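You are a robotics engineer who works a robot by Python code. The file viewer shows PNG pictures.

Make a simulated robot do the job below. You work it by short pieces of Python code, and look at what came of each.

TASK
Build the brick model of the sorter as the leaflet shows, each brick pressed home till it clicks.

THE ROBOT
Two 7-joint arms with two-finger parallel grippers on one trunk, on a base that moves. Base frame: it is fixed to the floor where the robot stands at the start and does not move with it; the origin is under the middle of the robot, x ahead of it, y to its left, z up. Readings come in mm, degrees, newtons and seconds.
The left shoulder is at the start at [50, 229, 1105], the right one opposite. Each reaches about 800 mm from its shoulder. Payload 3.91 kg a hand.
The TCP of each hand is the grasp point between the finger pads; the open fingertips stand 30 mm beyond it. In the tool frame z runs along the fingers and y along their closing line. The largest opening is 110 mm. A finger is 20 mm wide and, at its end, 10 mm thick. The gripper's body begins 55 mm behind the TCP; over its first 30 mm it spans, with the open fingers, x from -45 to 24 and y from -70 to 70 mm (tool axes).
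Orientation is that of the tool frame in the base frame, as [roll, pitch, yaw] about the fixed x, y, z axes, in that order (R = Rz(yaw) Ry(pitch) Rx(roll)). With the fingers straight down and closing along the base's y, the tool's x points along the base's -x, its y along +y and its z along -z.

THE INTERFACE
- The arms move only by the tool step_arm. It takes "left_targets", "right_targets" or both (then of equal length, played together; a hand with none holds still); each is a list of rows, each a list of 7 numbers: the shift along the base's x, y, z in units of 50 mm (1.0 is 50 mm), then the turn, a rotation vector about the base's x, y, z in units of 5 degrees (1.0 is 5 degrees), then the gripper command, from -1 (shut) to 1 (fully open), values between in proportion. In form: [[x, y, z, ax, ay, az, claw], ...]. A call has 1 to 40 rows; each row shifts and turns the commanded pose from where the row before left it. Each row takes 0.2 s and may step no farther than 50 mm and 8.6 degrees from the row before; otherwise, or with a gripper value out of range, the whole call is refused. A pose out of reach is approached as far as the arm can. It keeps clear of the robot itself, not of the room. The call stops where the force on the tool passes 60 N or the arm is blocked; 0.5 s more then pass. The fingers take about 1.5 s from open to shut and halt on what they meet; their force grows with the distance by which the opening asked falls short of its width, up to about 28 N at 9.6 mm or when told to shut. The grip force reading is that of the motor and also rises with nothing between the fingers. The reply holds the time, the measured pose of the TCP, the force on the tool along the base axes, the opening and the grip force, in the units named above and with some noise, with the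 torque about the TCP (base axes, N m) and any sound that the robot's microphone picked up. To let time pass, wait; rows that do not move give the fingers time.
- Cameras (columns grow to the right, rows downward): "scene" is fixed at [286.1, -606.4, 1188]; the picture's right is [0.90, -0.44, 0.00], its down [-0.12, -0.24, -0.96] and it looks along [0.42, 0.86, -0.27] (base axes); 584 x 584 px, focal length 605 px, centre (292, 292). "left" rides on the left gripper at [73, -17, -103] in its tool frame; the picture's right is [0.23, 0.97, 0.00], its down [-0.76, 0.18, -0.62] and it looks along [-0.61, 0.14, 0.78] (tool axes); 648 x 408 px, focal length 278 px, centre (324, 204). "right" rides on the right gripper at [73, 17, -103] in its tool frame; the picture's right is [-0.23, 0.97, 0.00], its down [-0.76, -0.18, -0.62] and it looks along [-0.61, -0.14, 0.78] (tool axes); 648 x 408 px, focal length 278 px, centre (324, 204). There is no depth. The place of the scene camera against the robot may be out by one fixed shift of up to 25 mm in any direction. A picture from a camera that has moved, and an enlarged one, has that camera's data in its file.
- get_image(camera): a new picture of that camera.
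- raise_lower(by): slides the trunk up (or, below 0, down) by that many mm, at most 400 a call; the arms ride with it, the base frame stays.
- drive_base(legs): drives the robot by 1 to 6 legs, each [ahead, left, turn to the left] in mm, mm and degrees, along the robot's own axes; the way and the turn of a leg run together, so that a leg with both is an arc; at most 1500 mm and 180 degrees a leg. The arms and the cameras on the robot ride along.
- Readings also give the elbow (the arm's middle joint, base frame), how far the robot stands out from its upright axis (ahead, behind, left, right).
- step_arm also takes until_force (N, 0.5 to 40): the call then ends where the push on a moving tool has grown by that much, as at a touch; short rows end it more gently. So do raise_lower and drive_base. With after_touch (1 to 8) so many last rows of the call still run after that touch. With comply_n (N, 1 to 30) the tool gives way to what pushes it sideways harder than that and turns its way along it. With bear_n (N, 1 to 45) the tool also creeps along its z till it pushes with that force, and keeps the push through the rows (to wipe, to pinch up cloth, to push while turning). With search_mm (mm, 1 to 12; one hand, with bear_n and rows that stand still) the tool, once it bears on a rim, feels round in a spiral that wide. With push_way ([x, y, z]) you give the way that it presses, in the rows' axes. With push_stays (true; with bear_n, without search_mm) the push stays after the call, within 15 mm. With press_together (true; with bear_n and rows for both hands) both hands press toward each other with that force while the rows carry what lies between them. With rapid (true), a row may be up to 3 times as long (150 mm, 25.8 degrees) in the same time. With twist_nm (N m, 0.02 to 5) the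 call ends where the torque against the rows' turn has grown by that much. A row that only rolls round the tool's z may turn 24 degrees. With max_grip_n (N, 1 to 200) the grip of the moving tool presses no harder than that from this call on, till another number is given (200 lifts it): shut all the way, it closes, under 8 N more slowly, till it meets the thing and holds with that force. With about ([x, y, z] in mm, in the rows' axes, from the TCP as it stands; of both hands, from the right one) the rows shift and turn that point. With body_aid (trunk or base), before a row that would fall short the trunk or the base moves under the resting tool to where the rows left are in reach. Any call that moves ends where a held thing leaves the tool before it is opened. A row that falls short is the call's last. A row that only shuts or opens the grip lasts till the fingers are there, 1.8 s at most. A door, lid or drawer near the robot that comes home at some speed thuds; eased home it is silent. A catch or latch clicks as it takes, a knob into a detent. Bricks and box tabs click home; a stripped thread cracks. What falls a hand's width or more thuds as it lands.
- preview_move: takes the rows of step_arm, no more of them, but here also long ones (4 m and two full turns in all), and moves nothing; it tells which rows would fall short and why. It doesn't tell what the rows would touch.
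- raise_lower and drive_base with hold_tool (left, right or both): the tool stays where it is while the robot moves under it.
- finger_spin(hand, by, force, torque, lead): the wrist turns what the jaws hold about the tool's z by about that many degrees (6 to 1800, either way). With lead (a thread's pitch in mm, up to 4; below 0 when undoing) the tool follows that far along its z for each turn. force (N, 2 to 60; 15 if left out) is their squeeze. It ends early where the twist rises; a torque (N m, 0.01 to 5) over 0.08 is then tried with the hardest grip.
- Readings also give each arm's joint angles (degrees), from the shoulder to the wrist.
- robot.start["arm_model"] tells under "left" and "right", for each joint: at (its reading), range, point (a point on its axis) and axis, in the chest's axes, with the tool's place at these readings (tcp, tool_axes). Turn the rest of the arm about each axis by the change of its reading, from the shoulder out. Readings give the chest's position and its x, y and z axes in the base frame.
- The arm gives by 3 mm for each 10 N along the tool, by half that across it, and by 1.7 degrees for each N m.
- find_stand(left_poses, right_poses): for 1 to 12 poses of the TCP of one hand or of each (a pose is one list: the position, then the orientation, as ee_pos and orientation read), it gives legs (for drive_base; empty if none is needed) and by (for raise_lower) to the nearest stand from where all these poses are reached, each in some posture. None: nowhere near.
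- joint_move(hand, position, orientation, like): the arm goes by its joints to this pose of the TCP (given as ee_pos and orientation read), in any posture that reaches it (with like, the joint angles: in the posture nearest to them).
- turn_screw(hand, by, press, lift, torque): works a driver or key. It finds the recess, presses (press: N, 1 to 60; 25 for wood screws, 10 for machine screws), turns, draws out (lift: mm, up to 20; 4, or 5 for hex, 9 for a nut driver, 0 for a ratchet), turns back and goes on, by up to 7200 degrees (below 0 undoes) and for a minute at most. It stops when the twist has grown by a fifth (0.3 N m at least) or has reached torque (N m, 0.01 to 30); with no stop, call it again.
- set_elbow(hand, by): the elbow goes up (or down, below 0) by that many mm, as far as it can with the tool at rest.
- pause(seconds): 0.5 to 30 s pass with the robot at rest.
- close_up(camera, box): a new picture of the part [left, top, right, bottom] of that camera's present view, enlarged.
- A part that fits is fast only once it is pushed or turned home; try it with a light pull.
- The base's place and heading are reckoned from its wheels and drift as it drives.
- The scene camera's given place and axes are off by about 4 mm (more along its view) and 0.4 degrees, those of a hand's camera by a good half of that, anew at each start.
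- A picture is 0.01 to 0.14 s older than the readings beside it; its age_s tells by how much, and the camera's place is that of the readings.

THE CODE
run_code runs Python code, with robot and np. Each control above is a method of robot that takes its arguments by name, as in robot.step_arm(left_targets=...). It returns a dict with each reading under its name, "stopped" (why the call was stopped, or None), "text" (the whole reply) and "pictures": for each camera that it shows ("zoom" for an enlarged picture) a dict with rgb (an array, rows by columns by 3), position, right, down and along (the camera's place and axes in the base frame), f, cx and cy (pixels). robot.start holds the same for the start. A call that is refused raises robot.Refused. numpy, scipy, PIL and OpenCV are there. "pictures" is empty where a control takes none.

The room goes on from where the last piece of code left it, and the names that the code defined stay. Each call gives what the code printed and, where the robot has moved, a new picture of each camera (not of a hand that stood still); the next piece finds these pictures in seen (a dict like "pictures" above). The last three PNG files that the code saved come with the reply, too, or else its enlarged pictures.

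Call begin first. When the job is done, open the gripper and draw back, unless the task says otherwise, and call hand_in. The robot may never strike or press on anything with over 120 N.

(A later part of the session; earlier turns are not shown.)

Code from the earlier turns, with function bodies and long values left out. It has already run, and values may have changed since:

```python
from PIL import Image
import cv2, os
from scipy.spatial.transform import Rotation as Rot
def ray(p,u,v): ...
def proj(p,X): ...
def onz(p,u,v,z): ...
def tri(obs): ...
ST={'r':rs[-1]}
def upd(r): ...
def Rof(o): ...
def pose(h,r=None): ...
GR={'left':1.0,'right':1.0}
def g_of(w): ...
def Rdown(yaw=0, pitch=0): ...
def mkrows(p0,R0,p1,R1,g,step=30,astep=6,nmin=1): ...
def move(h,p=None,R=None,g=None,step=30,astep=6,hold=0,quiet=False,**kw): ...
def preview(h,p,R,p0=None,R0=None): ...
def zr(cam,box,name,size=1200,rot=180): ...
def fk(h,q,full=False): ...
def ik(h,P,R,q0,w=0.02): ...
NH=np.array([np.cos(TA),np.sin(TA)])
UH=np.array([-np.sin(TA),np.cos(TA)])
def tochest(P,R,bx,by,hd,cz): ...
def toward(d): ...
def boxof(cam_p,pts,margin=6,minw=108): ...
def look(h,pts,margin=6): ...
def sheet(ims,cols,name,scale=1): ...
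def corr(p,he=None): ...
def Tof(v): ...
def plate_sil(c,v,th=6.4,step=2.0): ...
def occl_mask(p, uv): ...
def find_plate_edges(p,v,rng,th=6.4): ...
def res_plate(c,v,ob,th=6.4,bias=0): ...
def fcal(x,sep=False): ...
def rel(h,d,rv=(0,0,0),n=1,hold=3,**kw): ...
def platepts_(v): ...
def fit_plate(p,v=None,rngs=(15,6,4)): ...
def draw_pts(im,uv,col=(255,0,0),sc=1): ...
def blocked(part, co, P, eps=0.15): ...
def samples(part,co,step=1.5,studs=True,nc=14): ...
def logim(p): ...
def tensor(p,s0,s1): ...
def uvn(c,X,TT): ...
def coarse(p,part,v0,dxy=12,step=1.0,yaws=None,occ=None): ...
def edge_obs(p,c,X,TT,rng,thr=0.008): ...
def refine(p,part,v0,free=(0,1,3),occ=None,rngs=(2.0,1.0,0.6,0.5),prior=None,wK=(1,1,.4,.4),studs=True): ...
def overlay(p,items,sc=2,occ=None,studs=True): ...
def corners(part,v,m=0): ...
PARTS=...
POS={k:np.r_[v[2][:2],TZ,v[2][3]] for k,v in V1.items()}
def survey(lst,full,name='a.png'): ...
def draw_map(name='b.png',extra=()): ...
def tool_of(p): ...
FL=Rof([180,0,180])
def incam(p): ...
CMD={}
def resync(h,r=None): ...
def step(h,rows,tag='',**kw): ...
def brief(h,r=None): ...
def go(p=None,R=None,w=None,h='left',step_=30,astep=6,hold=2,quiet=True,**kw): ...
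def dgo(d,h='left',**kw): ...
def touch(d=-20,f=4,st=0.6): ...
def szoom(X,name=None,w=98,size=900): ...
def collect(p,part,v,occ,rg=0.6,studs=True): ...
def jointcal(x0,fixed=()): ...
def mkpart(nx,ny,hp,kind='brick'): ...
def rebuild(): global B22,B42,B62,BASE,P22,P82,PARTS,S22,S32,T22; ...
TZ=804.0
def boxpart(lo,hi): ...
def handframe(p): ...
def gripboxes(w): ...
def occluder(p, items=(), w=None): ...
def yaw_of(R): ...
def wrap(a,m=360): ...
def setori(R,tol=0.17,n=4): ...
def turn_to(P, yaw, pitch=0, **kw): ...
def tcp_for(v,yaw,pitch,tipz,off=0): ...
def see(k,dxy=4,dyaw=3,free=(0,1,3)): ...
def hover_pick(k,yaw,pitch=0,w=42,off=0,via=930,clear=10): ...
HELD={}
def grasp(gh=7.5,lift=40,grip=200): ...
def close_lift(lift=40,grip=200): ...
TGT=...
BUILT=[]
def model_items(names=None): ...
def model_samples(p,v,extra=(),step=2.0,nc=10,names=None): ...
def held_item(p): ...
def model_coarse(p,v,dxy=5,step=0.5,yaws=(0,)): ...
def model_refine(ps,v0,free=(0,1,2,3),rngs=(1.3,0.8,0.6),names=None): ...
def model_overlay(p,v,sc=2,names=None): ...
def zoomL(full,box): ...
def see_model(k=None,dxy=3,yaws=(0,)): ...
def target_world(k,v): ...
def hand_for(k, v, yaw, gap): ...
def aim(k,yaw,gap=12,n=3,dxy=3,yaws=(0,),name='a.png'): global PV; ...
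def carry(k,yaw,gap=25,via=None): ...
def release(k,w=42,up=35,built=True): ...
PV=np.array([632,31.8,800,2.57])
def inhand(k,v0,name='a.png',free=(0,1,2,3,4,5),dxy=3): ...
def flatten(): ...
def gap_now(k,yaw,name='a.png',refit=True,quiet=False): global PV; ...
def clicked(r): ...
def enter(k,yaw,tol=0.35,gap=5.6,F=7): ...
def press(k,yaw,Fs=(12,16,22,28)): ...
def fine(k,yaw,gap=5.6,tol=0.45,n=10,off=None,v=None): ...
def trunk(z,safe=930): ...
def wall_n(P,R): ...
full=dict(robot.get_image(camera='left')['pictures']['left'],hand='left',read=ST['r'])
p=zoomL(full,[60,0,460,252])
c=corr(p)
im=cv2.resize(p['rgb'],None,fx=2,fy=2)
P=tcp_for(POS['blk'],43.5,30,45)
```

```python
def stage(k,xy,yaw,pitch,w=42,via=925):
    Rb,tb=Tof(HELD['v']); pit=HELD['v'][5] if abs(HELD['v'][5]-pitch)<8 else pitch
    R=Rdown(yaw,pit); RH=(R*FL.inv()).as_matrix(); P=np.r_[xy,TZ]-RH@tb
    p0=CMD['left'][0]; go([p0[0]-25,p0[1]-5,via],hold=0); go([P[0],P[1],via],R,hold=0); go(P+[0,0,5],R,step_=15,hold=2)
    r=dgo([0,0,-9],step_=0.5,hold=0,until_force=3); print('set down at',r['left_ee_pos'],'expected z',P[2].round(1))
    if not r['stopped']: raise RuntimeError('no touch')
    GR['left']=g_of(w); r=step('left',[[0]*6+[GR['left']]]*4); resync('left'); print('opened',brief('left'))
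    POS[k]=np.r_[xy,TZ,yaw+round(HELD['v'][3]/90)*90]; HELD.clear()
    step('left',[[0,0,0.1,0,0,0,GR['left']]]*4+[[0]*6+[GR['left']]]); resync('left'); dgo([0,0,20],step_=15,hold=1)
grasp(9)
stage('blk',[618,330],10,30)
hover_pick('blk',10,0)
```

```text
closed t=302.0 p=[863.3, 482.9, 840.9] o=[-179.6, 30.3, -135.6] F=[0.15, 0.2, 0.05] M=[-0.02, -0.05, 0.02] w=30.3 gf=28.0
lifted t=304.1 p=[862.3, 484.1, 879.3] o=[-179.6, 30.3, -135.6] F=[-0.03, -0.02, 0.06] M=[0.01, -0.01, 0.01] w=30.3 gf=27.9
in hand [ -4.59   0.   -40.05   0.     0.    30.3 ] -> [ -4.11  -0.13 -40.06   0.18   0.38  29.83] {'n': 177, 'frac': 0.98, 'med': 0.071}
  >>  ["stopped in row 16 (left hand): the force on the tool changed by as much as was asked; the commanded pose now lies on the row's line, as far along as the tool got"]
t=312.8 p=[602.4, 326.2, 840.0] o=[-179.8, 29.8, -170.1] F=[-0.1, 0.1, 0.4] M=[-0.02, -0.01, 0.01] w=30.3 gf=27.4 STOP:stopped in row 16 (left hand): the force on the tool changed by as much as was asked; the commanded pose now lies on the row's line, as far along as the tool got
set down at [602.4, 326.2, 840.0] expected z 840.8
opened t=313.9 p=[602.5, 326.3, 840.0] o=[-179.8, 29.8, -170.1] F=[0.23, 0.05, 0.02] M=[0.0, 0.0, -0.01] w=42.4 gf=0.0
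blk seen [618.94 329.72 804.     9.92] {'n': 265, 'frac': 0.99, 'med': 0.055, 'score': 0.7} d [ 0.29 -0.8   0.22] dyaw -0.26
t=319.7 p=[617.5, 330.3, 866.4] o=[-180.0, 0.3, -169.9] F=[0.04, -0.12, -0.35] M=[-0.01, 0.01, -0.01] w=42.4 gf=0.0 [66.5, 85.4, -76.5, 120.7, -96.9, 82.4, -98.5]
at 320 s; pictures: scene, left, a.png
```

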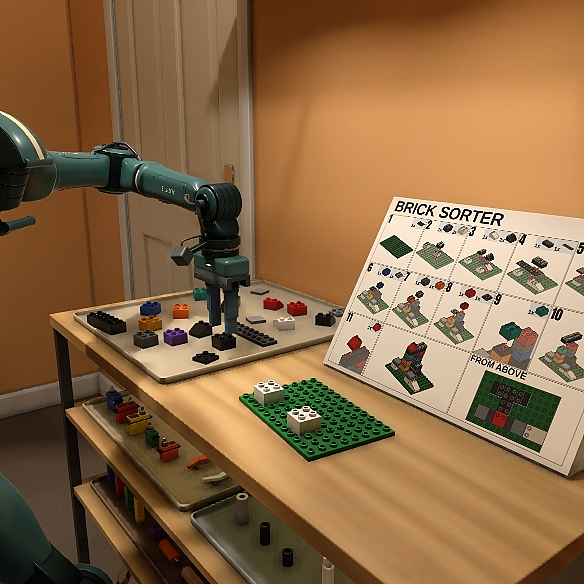

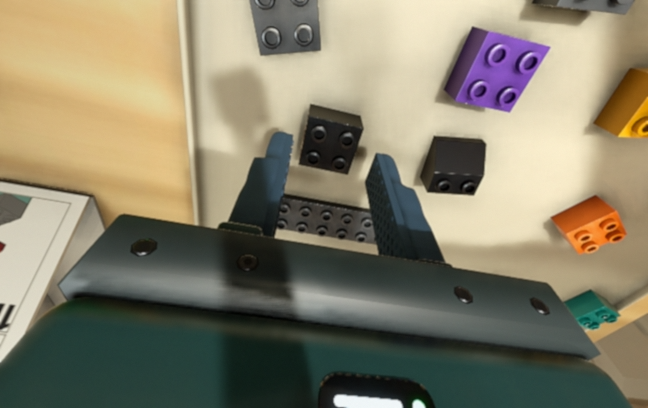

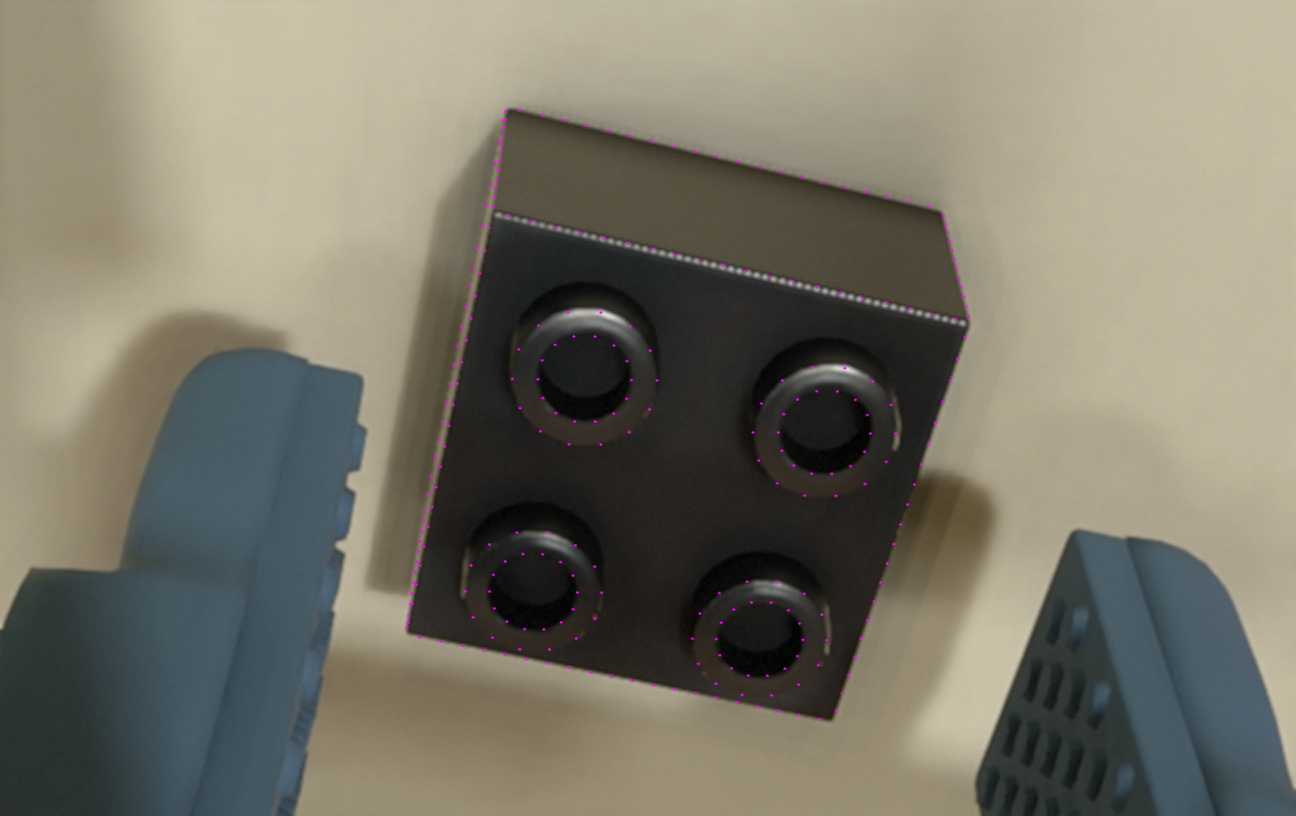

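```python
grasp(7.5); flatten()
carry('blk',2.7)
d,dr=aim('blk',2.7,gap=10,n=2,dxy=6,yaws=(-1,-.5,0,.5,1),name='b.png')
```

```text
closed t=323.1 p=[617.5, 328.6, 843.0] o=[-179.9, -0.4, -170.3] F=[-0.04, -0.25, 0.16] M=[-0.01, 0.02, 0.01] w=30.5 gf=28.3
lifted t=325.2 p=[616.6, 329.1, 881.3] o=[-179.9, -0.4, -170.3] F=[0.18, -0.03, 0.03] M=[-0.02, 0.03, 0.0] w=30.5 gf=27.9
in hand [  1.88   0.   -38.99   0.     0.    -0.4 ] -> [  0.92  -0.12 -38.99   0.08   0.3    0.3 ] {'n': 200, 'frac': 0.99, 'med': 0.066}
carried t=329.6 p=[662.1, 45.9, 870.4] o=[-179.7, -0.2, -177.2] F=[-0.04, -0.11, -0.08] M=[-0.02, 0.02, -0.01] w=30.5 gf=27.8 [78.1, 31.2, -79.0, 76.6, -100.7, 92.0, -97.2]
plate [631.75  31.02 798.92   2.84] {'n': 1823, 'frac': 0.95, 'ne': 261, 'mede': 0.06, 'med': 0.099, 'score': 0.63} d [ -1.26   2.82 -15.36] dr [ 0.31 -0.19 -0.03]
plate [631.12  30.68 799.37   2.79] {'n': 1713, 'frac': 0.95, 'ne': 274, 'mede': 0.057, 'med': 0.109, 'score': 0.67} d [ 0.99 -0.59  0.87] dr [-0.2   0.09  0.01]
at 331 s; pictures: scene, left, a.png, b.png
```

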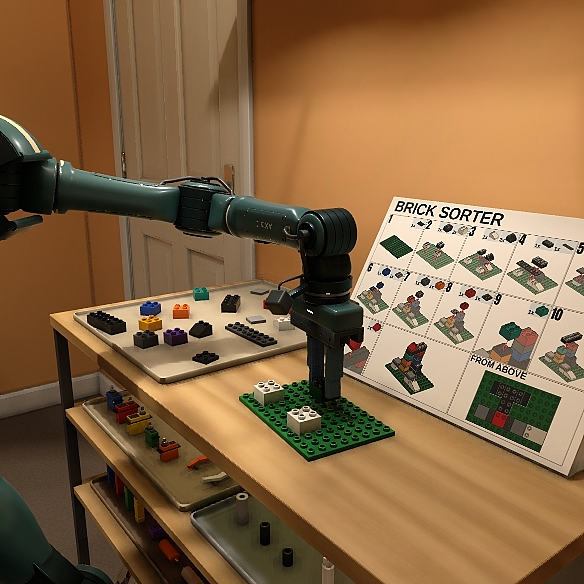

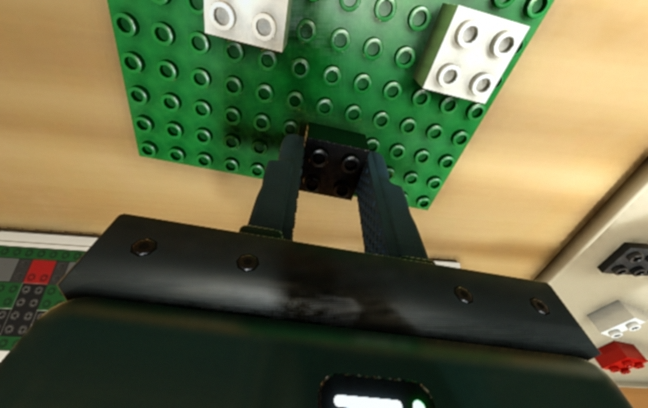

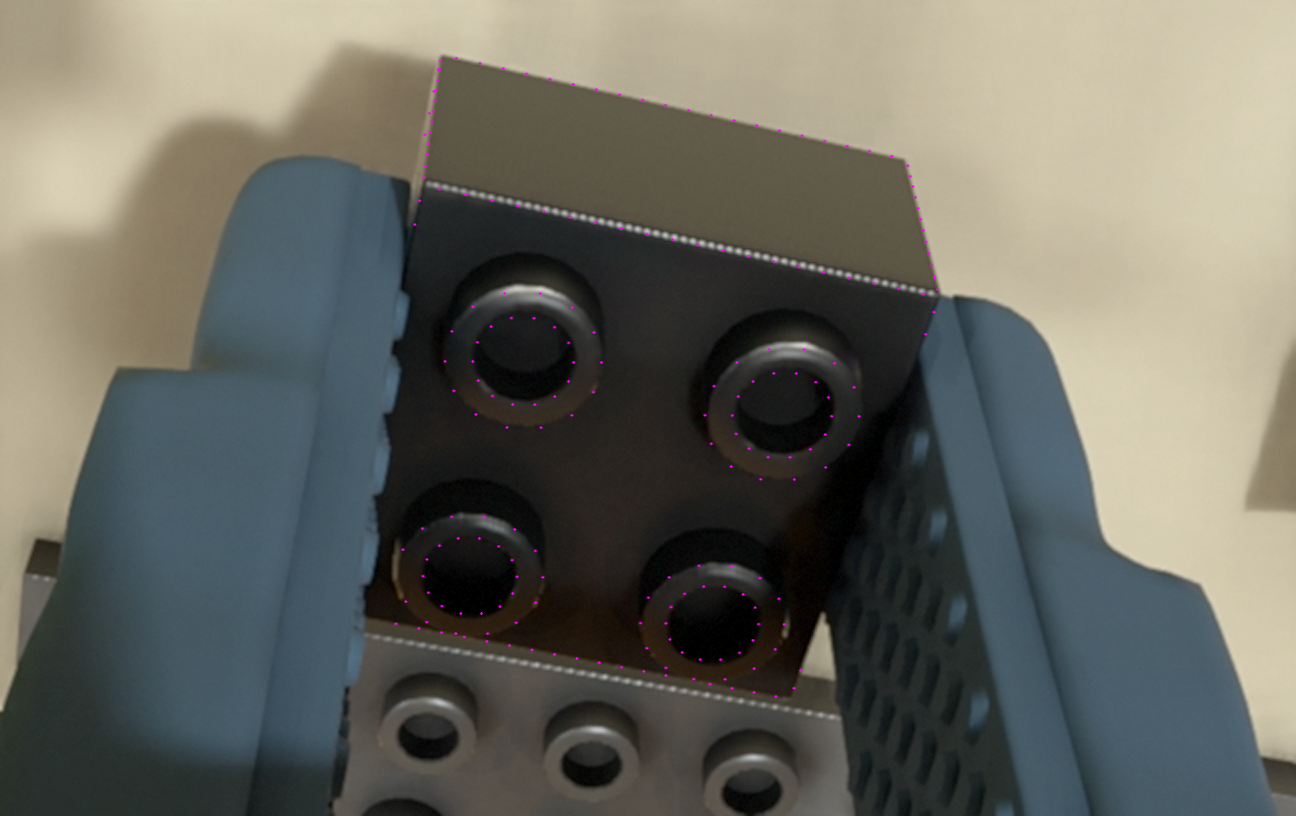

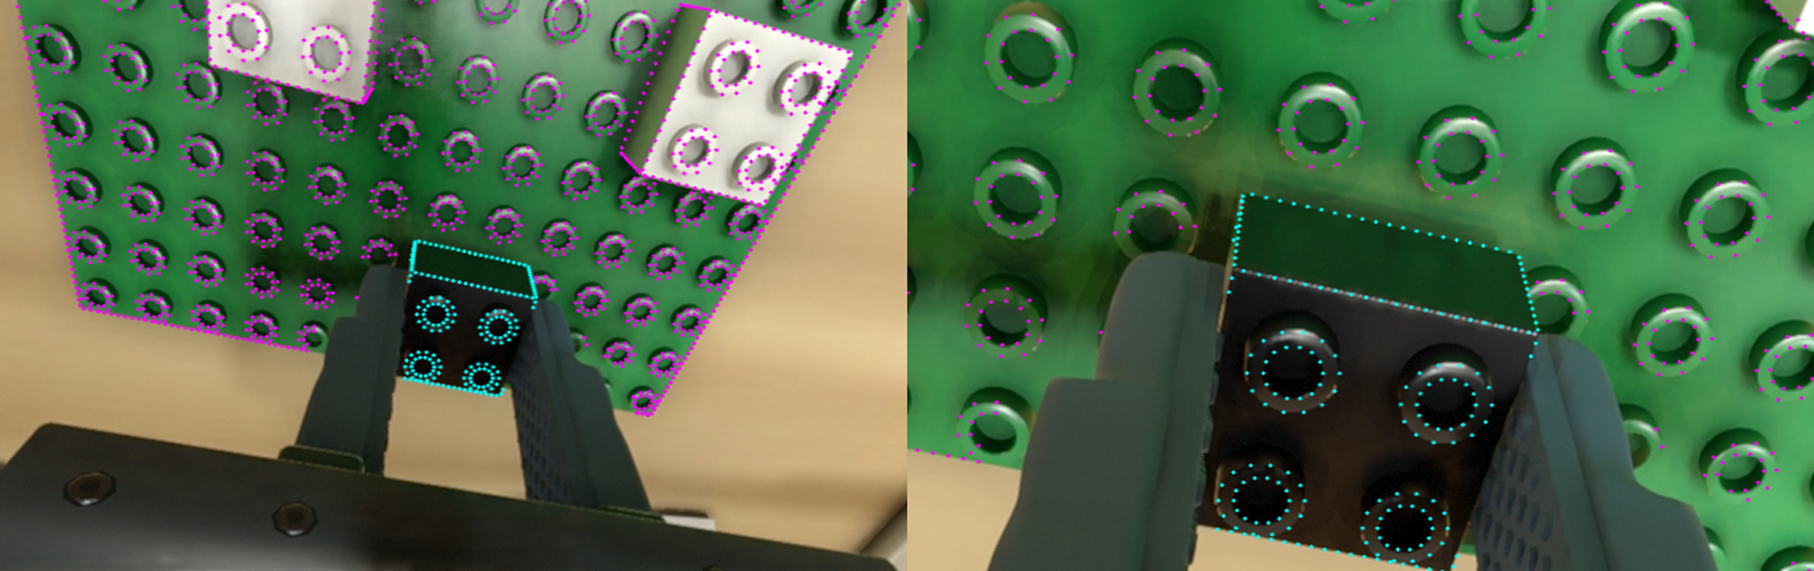

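```python
def seat_it(k,yaw,Fs=(12,16,22,28),w=42,up=35,**kw):
    off=enter(k,yaw,**kw)
    if off[2]<3.6 and press(k,yaw,Fs):
        release(k,w,up); ps,v,info=see_model(k); print('placed',k,v.round(2),info); sheet([model_overlay(p,v,1) for p in ps],2,'a.png',1.4); return True
    print('NOT SEATED'); return False
seat_it('blk',2.7)
```

```text
in hand [  0.84  -0.38 -38.68  -0.13   0.     0.  ] tilt [-0.32 -0.51] 0.072 0.98
   off seat [-0.57  0.45  6.02] dr [ 0.1   0.04 -0.16] plate [631.59  31.   798.42   2.84] 0.078 0.56
   off seat [ 0.22 -0.13  6.04] dr [ 0.23  0.03 -0.15] plate [630.77  31.39 799.85   2.84] 0.06 0.67
entered t=334.2 p=[661.3, 48.7, 847.7] o=[-180.0, 0.3, -177.0] F=[0.57, 0.62, 5.17] M=[0.03, -0.03, -0.02] w=30.5 gf=28.1
   in hand [  0.86  -0.32 -38.77  -0.1    0.     0.  ] tilt [-0.19 -0.47] 0.064 0.99
   off seat [ 0.54 -0.03  2.33] dr [ 0.11 -0.21 -0.05] plate [631.17  31.77 799.94   2.77] 0.066 0.68
  >>  ['heard: click']
press 12 t=336.0 p=[661.7, 49.5, 844.3] o=[-180.0, 0.2, -177.0] F=[-0.24, 1.81, 9.81] M=[0.03, 0.0, -0.02] w=30.5 gf=27.8
   in hand [  0.98  -0.22 -38.97  -0.06   0.     0.  ] tilt [-0.03 -0.5 ] 0.073 0.99
   off seat [ 0.67  0.08 -0.67] dr [ 0.04 -0.24 -0.03] plate [630.13  31.05 799.76   2.76] 0.059 0.67
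eased t=337.8 p=[660.7, 49.5, 844.6] o=[180.0, 0.1, -177.3] F=[0.03, 0.24, 2.78] M=[-0.04, 0.0, 0.04] w=30.5 gf=27.8
opened t=339.0 p=[661.7, 48.6, 844.2] o=[180.0, 0.1, -177.3] F=[-0.11, -0.23, 0.29] M=[0.06, 0.01, -0.01] w=42.8 gf=0.1
raised t=340.1 p=[662.7, 49.9, 864.1] o=[-179.9, 0.1, -177.3] F=[0.2, 0.3, 0.7] M=[0.0, 0.01, 0.01] w=42.8 gf=0.1
placed blk [629.99  32.71 800.18   2.85] {'n': 2285, 'frac': 0.96, 'ne': 527, 'mede': 0.066, 'med': 0.104, 'score': 0.64}
at 341 s; pictures: scene, left, a.png
```

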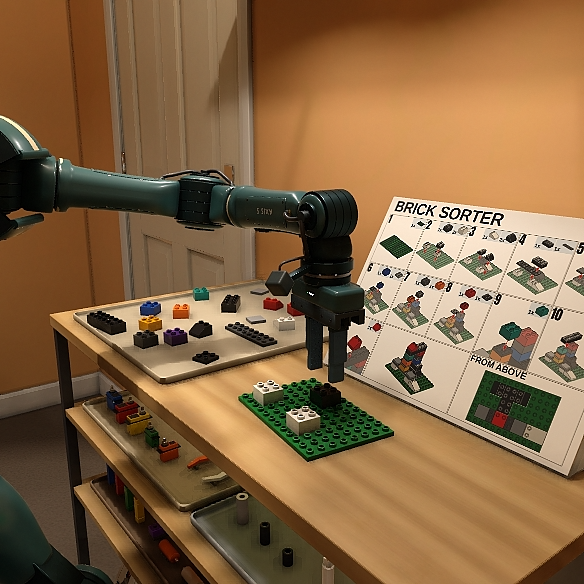

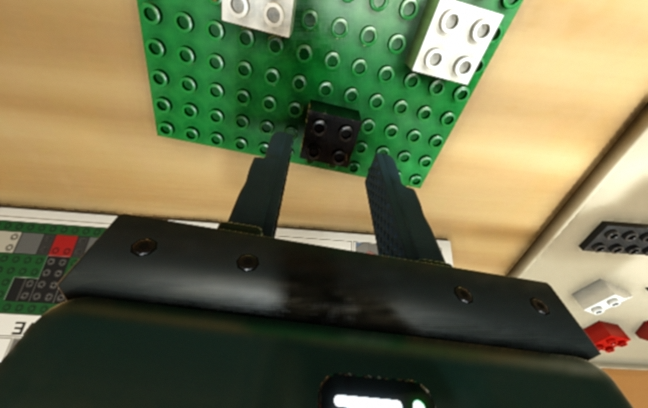

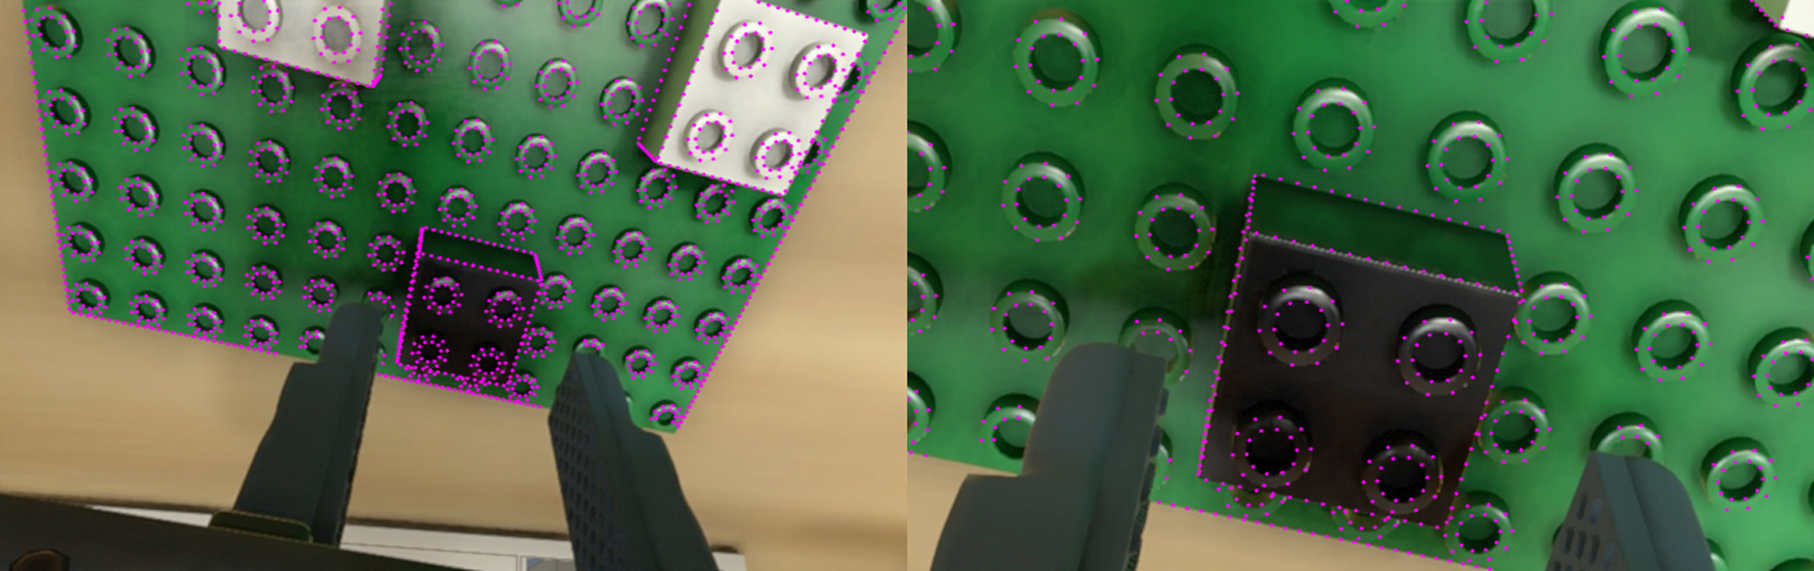

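```python
DARK={'bs1','bs2','blk','b24','b26','bp'}
def hv():
    v=HELD['v'].copy()
    if HELD['k'] in DARK: v[:3]+=[-0.45,0,0.6]
    return v
def hand_for(k,v,yaw,gap,away=(0,0)):
    Rt,tt=target_world(k,v); Rb,tb=Tof(hv()); best=None; tt=tt+Tof(v)[0]@np.r_[away,0]
    sym=[0] if PARTS[k]['kind']=='slope' else ([0,90,180,270] if PARTS[k]['nx']==2 else [0,180])
    for s in sym:
        RH=Rt@Rot.from_euler('z',s,degrees=True).as_matrix()@Rb.T; R=Rot.from_matrix(RH)*FL; e=abs(wrap(yaw_of(R)-yaw))
        if best is None or e<best[0]: best=(e,R,tt+[0,0,gap]-RH@tb)
    assert best[0]<20, best[0]
    return best[2],best[1]
def gap_now(k,yaw,name='a.png',refit=True,quiet=False):
    global PV
    if refit:
        v0=HELD['v'].copy(); v,info=inhand(k,v0,None,dxy=0); HELD['v']=v; flatten()
        print('   in hand',v.round(2),'tilt',HELD['tilt'].round(2),info['med'],info['frac'])
    ps,v,info=see_model(k,2); P,R=hand_for(k,v,yaw,0); tp,Rt=tool_of(ps[0]); Rp,_=Tof(v)
    if info['score']<0.15 or info['mede']>0.25:
        sheet([model_overlay(p,v,1) for p in ps],2,'a.png',1.4); raise RuntimeError(f'poor plate fit {v} {info}')
    RH,tH=handframe(ps[0]); off=Rp.T@(RH@hv()[:3]+tH-target_world(k,v)[1]); dr=np.degrees((Rt*R.inv()).as_rotvec()); ST['dr']=dr
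    print('   off seat',off.round(2),'dr',dr.round(2),'plate',v.round(2),info['mede'],info['score'])
    PV=np.r_[v[:2],800,v[3]]
    if name: sheet([model_overlay(p,v,1) for p in ps],2,name,1.4)
    return off,v
def enter(k,yaw,tol=0.45,gap=5.6,F=7,away=None):
    seat=np.mean(ST['aims'],0); aw=np.zeros(3) if away is None else Tof(PV)[0]@np.r_[away,0]
    if away is not None: go(np.r_[(seat+aw)[:2],CMD['left'][0][2]],hold=1)
    r=go(seat+aw+[0,0,gap+0.8],step_=2,hold=2,until_force=5)
    off,v=gap_now(k,yaw,None)
    if off[2]>gap+3.5: raise RuntimeError('held up high')
    off,v=fine(k,yaw,gap,tol,off=off,v=v)
    r=step('left',[[0]*6+[-1]]*8,bear_n=F); print('entered',brief('left')); ST['click']=clicked(r)
    off,v=gap_now(k,yaw); return off
PV=np.array([630.7,31.8,800,2.83])
go(np.r_[CMD['left'][0][:2],930],hold=0); turn_to([660,250,930],100)
hover_pick('ws',259.2,w=42)
```

```text
ws seen [762.84 383.57 804.    79.53] {'n': 220, 'frac': 0.88, 'med': 0.093, 'score': 0.65} d [-1.84  1.1   0.15] dyaw 0.38
ws seen [762.86 384.02 804.    79.31] {'n': 225, 'frac': 0.9, 'med': 0.059, 'score': 0.65} d [ 0.33 -0.41 -1.83] dyaw -0.23
t=354.5 p=[761.2, 384.2, 869.5] o=[179.7, 0.0, 79.5] F=[0.25, -0.08, -0.12] M=[-0.04, 0.03, -0.02] w=42.8 gf=0.1 [62.6, 77.2, -65.8, 85.5, -95.7, 86.6, 122.6]
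at 355 s; pictures: scene, left, a.png
```

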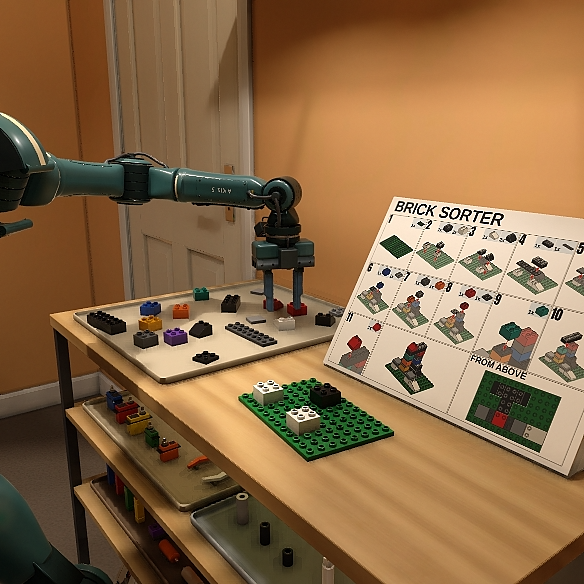

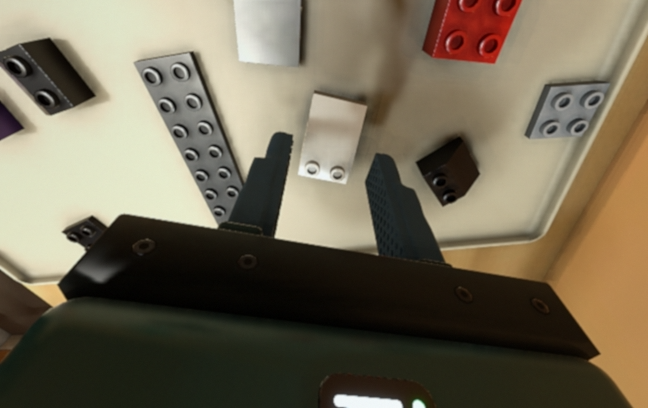

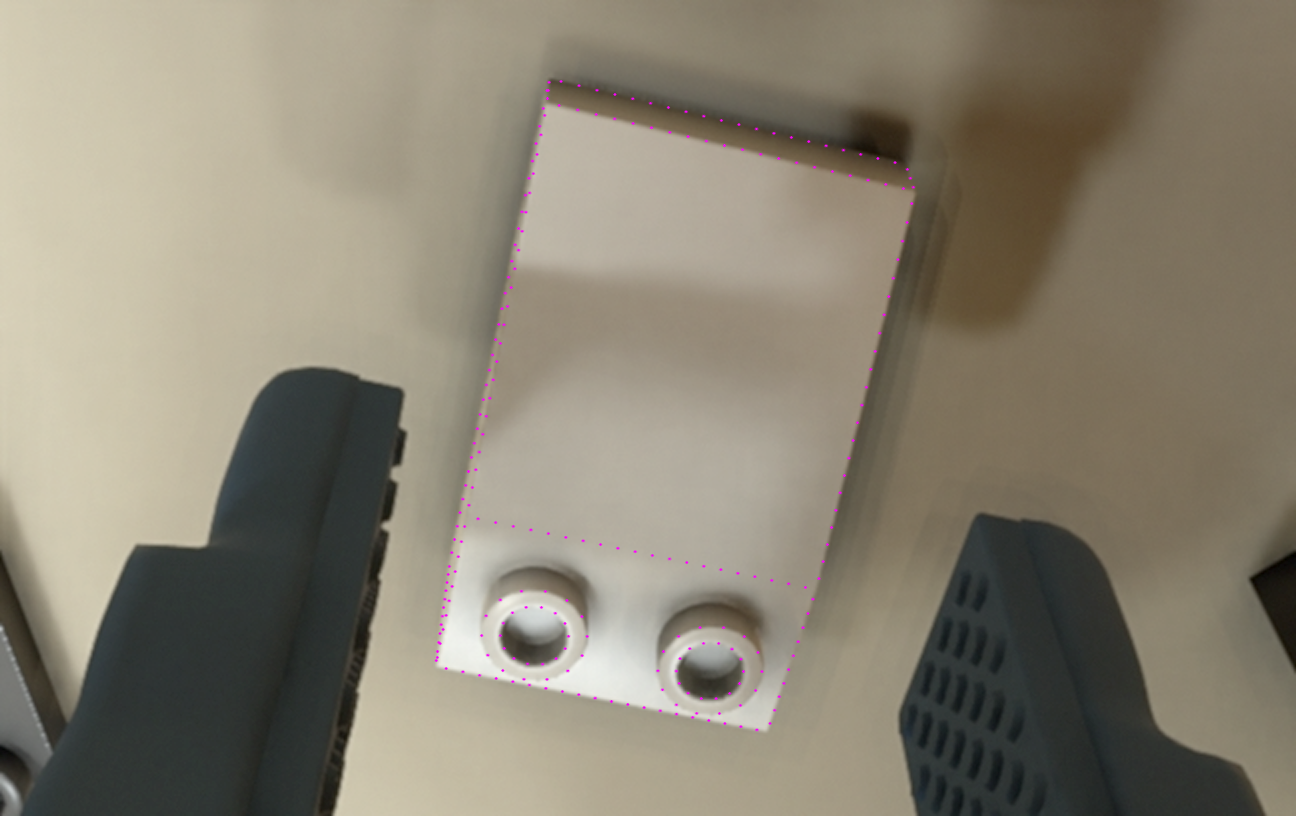

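```python
def carry(k,yaw,gap=25,via=None):
    P,R=hand_for(k,PV,yaw,gap); top=800+max([TGT[b][2]+PARTS[b]['H'] for b in BUILT]+[6.4])
    via=via or max(915,top+38+25,P[2]); p0=CMD['left'][0]
    go([p0[0],p0[1],max(via,p0[2])],hold=0)
    if p0[0]>720:
        y0=(yaw_of(CMD['left'][1])+45)%360-45; turn_to([680,300,via],(y0+yaw)/2)
    turn_to([P[0],P[1],via],yaw); go(P,R,hold=3); print('carried',brief('left'),ST['r']['left_joint angles']); ST['aims']=[]
grasp(6.5); flatten()
carry('ws',92.8,gap=35)
d,dr=aim('ws',92.8,gap=27,n=3,dxy=6,yaws=(-1,-.5,0,.5,1),name='b.png')
```

```text
closed t=357.9 p=[762.2, 384.5, 838.8] o=[-179.8, -0.1, 79.2] F=[-0.26, -0.09, 0.0] M=[0.02, 0.02, -0.01] w=30.3 gf=28.0
lifted t=360.1 p=[761.5, 385.0, 877.7] o=[-179.8, -0.1, 79.2] F=[-0.18, -0.28, -0.09] M=[0.0, 0.01, -0.01] w=30.3 gf=27.9
in hand [   0.41    0.    -34.8  -180.      0.     -0.1 ] -> [  -0.44    0.03  -35.79 -179.32    1.1     0.85] {'n': 155, 'frac': 0.96, 'med': 0.06}
carried t=368.7 p=[601.1, -41.7, 875.3] o=[179.8, 0.0, -87.8] F=[-0.46, 0.12, -0.43] M=[0.02, -0.02, 0.0] w=30.3 gf=28.6 [76.8, 14.8, -74.9, 68.0, -106.1, 95.8, -1.2]
plate [630.45  31.93 800.12   2.63] {'n': 1150, 'frac': 0.96, 'ne': 324, 'mede': 0.057, 'med': 0.094, 'score': 0.68} d [ 0.19  0.9  -7.73] dr [ 0.01 -0.2  -0.24]
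plate [631.4   31.24 800.11   2.75] {'n': 1119, 'frac': 0.95, 'ne': 311, 'mede': 0.053, 'med': 0.093, 'score': 0.68} d [-0.01  0.41 -0.38] dr [-0.4   0.08 -0.32]
plate [631.37  32.61 799.47   2.8 ] {'n': 1098, 'frac': 0.95, 'ne': 310, 'mede': 0.049, 'med': 0.087, 'score': 0.66} d [-0.07  0.14 -0.44] dr [-0.   -0.    0.32]
at 371 s; pictures: scene, left, a.png, b.png
```

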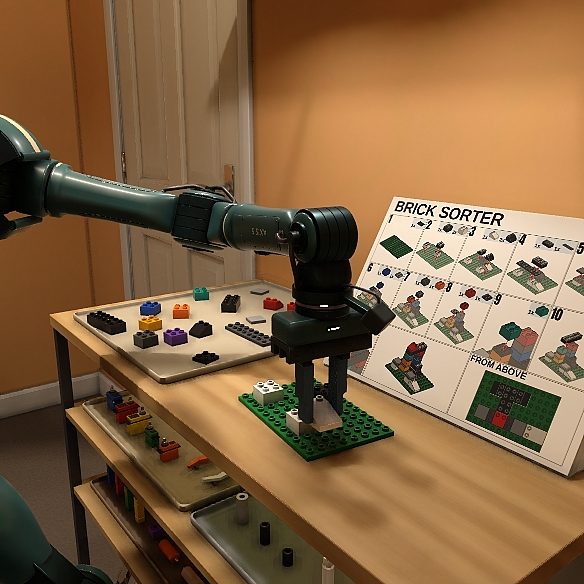

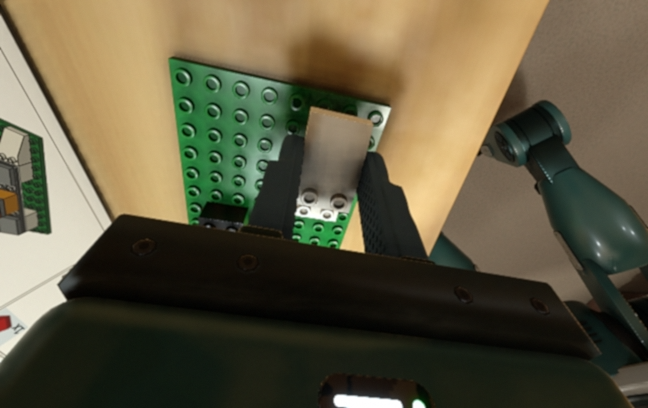

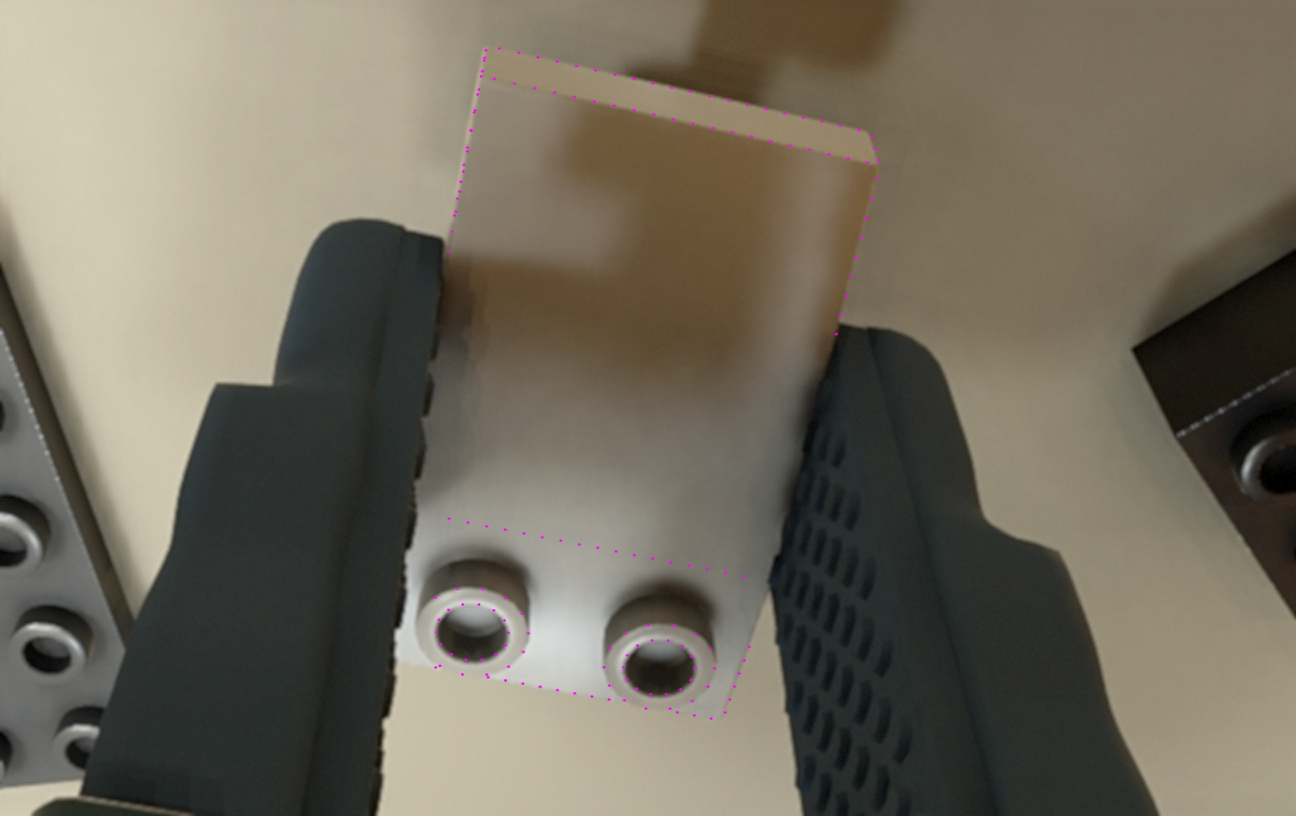

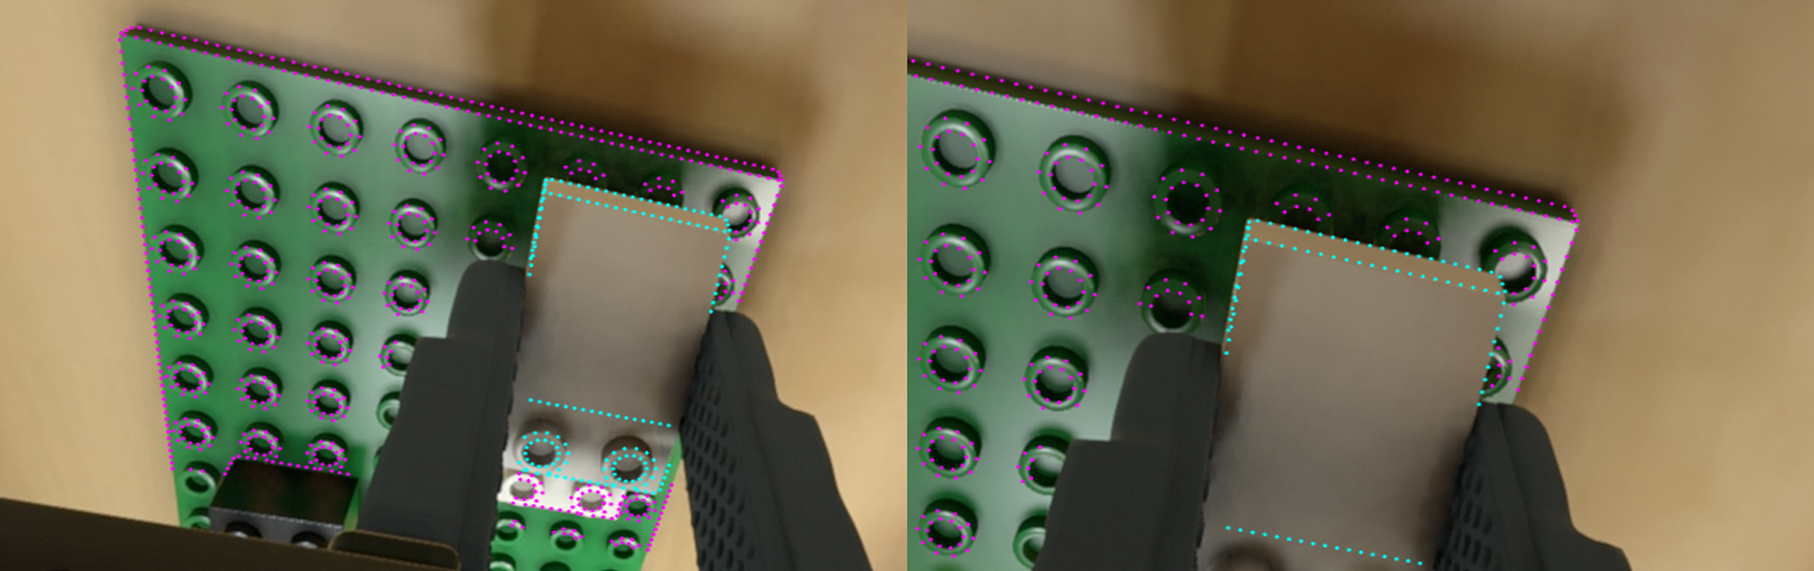

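```python
inhand.__defaults__=('a.png',(0,1,2,3,5),3)
v,info=inhand('ws',np.r_[HELD['v'][:3],-180,0,0],'c.png',dxy=0); print(v,info); HELD['v']=v; flatten()
ST['aims']=[]
d,dr=aim('ws',92.8,gap=27,n=3,name=None)
print('ori err',setori(ST['aimR'],0.22))
seat_it('ws',92.8,Fs=(12,17,22,28),away=(0,-2))
```

```text
[  -0.929   -0.459  -34.922 -179.629    0.       1.453] {'n': 150, 'frac': 0.93, 'med': 0.057}
plate [631.38  32.63 799.44   2.8 ] {'n': 1099, 'frac': 0.95, 'ne': 309, 'mede': 0.047, 'med': 0.086, 'score': 0.66} d [-0.54 -0.26 -1.33] dr [1.45 0.05 0.63]
plate [631.67  32.14 799.99   2.72] {'n': 1125, 'frac': 0.95, 'ne': 312, 'mede': 0.052, 'med': 0.091, 'score': 0.67} d [ 0.11 -0.17  0.48] dr [ 0.05  0.   -0.05]
plate [631.66  32.11 799.89   2.72] {'n': 1129, 'frac': 0.95, 'ne': 314, 'mede': 0.058, 'med': 0.089, 'score': 0.67} d [ 0.09 -0.15  0.43] dr [ 0.15  0.01 -0.05]
ori err 0.16268474958692314
   in hand [  -0.95   -0.43  -34.86 -179.63    0.      1.53] tilt [0.   1.53] 0.07 0.94
   off seat [-0.53 -1.23  5.87] dr [-0.22 -0.04  0.03] plate [630.8   31.33 799.46   2.76] 0.042 0.68
   off seat [ 0.04 -0.27  6.07] dr [-0.23  0.03  0.07] plate [630.95  32.51 799.98   2.73] 0.041 0.69
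entered t=378.3 p=[603.2, -41.4, 844.4] o=[-180.0, 1.1, -87.6] F=[-0.46, 0.34, 5.62] M=[-0.04, 0.0, 0.04] w=30.3 gf=27.7
   in hand [  -0.92   -0.42  -34.92 -179.65    0.      1.42] tilt [0.   1.42] 0.061 0.93
   off seat [ 0.04 -0.53  3.84] dr [-0.25 -0.1   0.02] plate [630.87  31.91 799.85   2.65] 0.045 0.67
NOT SEATED
at 378 s; pictures: scene, left, c.png, a.png
```

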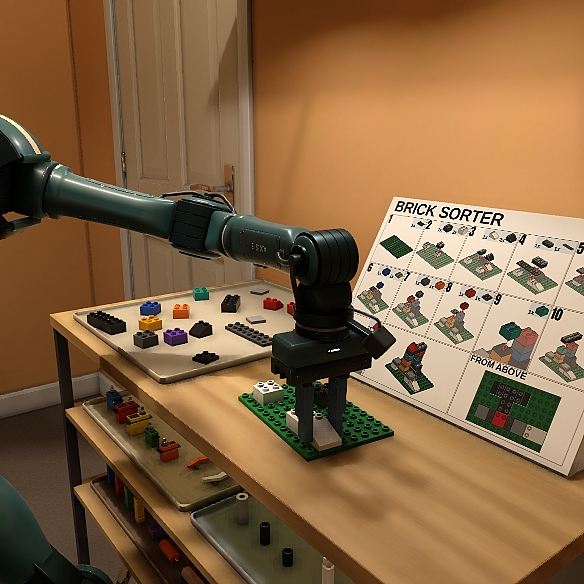

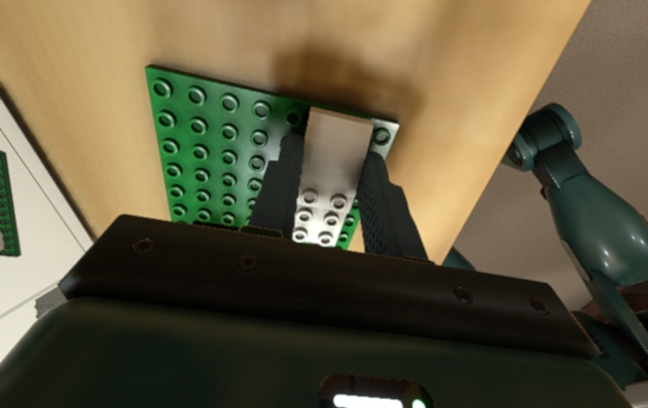

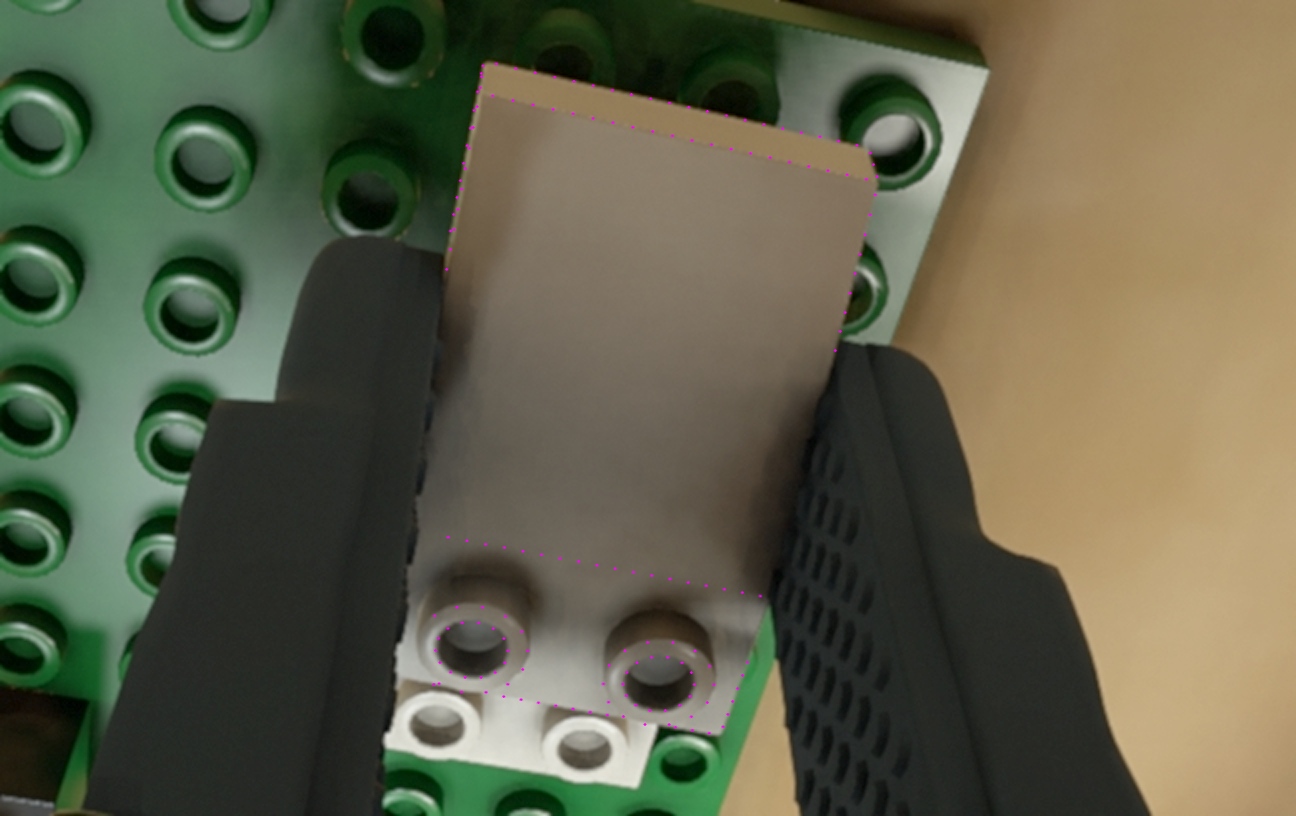

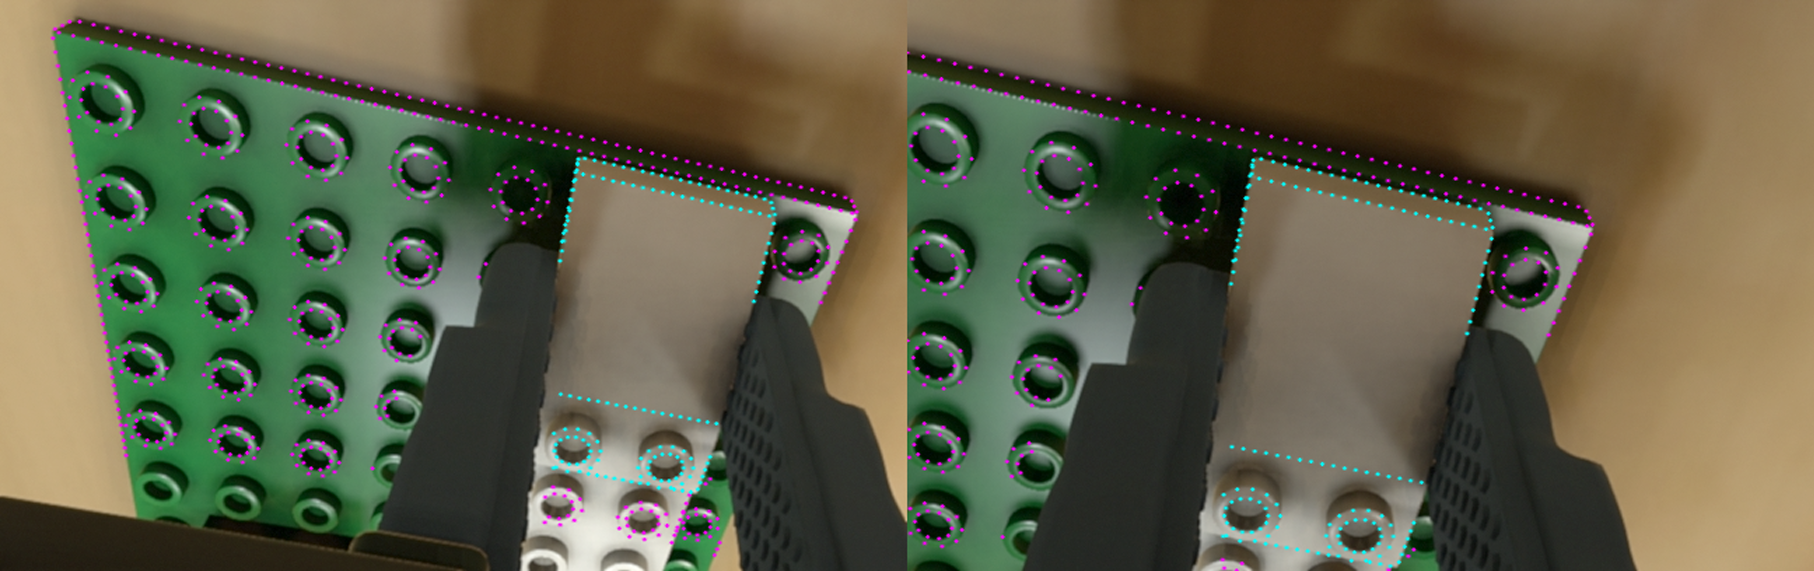

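```python
szoom([610,-25,815],'b.png')
ok=press('ws',92.8,(12,16))
szoom([610,-25,815],'c.png')
```

```text
press 12 t=380.1 p=[603.2, -41.4, 844.1] o=[-179.8, 0.9, -87.6] F=[-1.36, 1.1, 11.09] M=[0.01, 0.04, 0.04] w=30.3 gf=27.8
   in hand [  -0.92   -0.41  -34.91 -179.66    0.      1.35] tilt [0.   1.35] 0.064 0.93
   off seat [ 0.03 -0.51  3.56] dr [-0.23 -0.13  0.01] plate [630.94  31.86 799.86   2.66] 0.045 0.68
press 16 t=382.0 p=[602.5, -41.3, 842.6] o=[-179.9, 1.1, -87.6] F=[-1.6, 1.25, 14.6] M=[0.08, 0.04, 0.03] w=30.3 gf=27.5
   in hand [  -0.8    -0.41  -34.92 -179.76    0.      0.  ] tilt [0.   0.82] 0.084 0.94
   off seat [ 0.07 -0.44  1.54] dr [ 1.07  0.07 -0.05] plate [631.06  32.49 800.35   2.76] 0.05 0.68
at 382 s; pictures: scene, b.png, a.png, c.png
```

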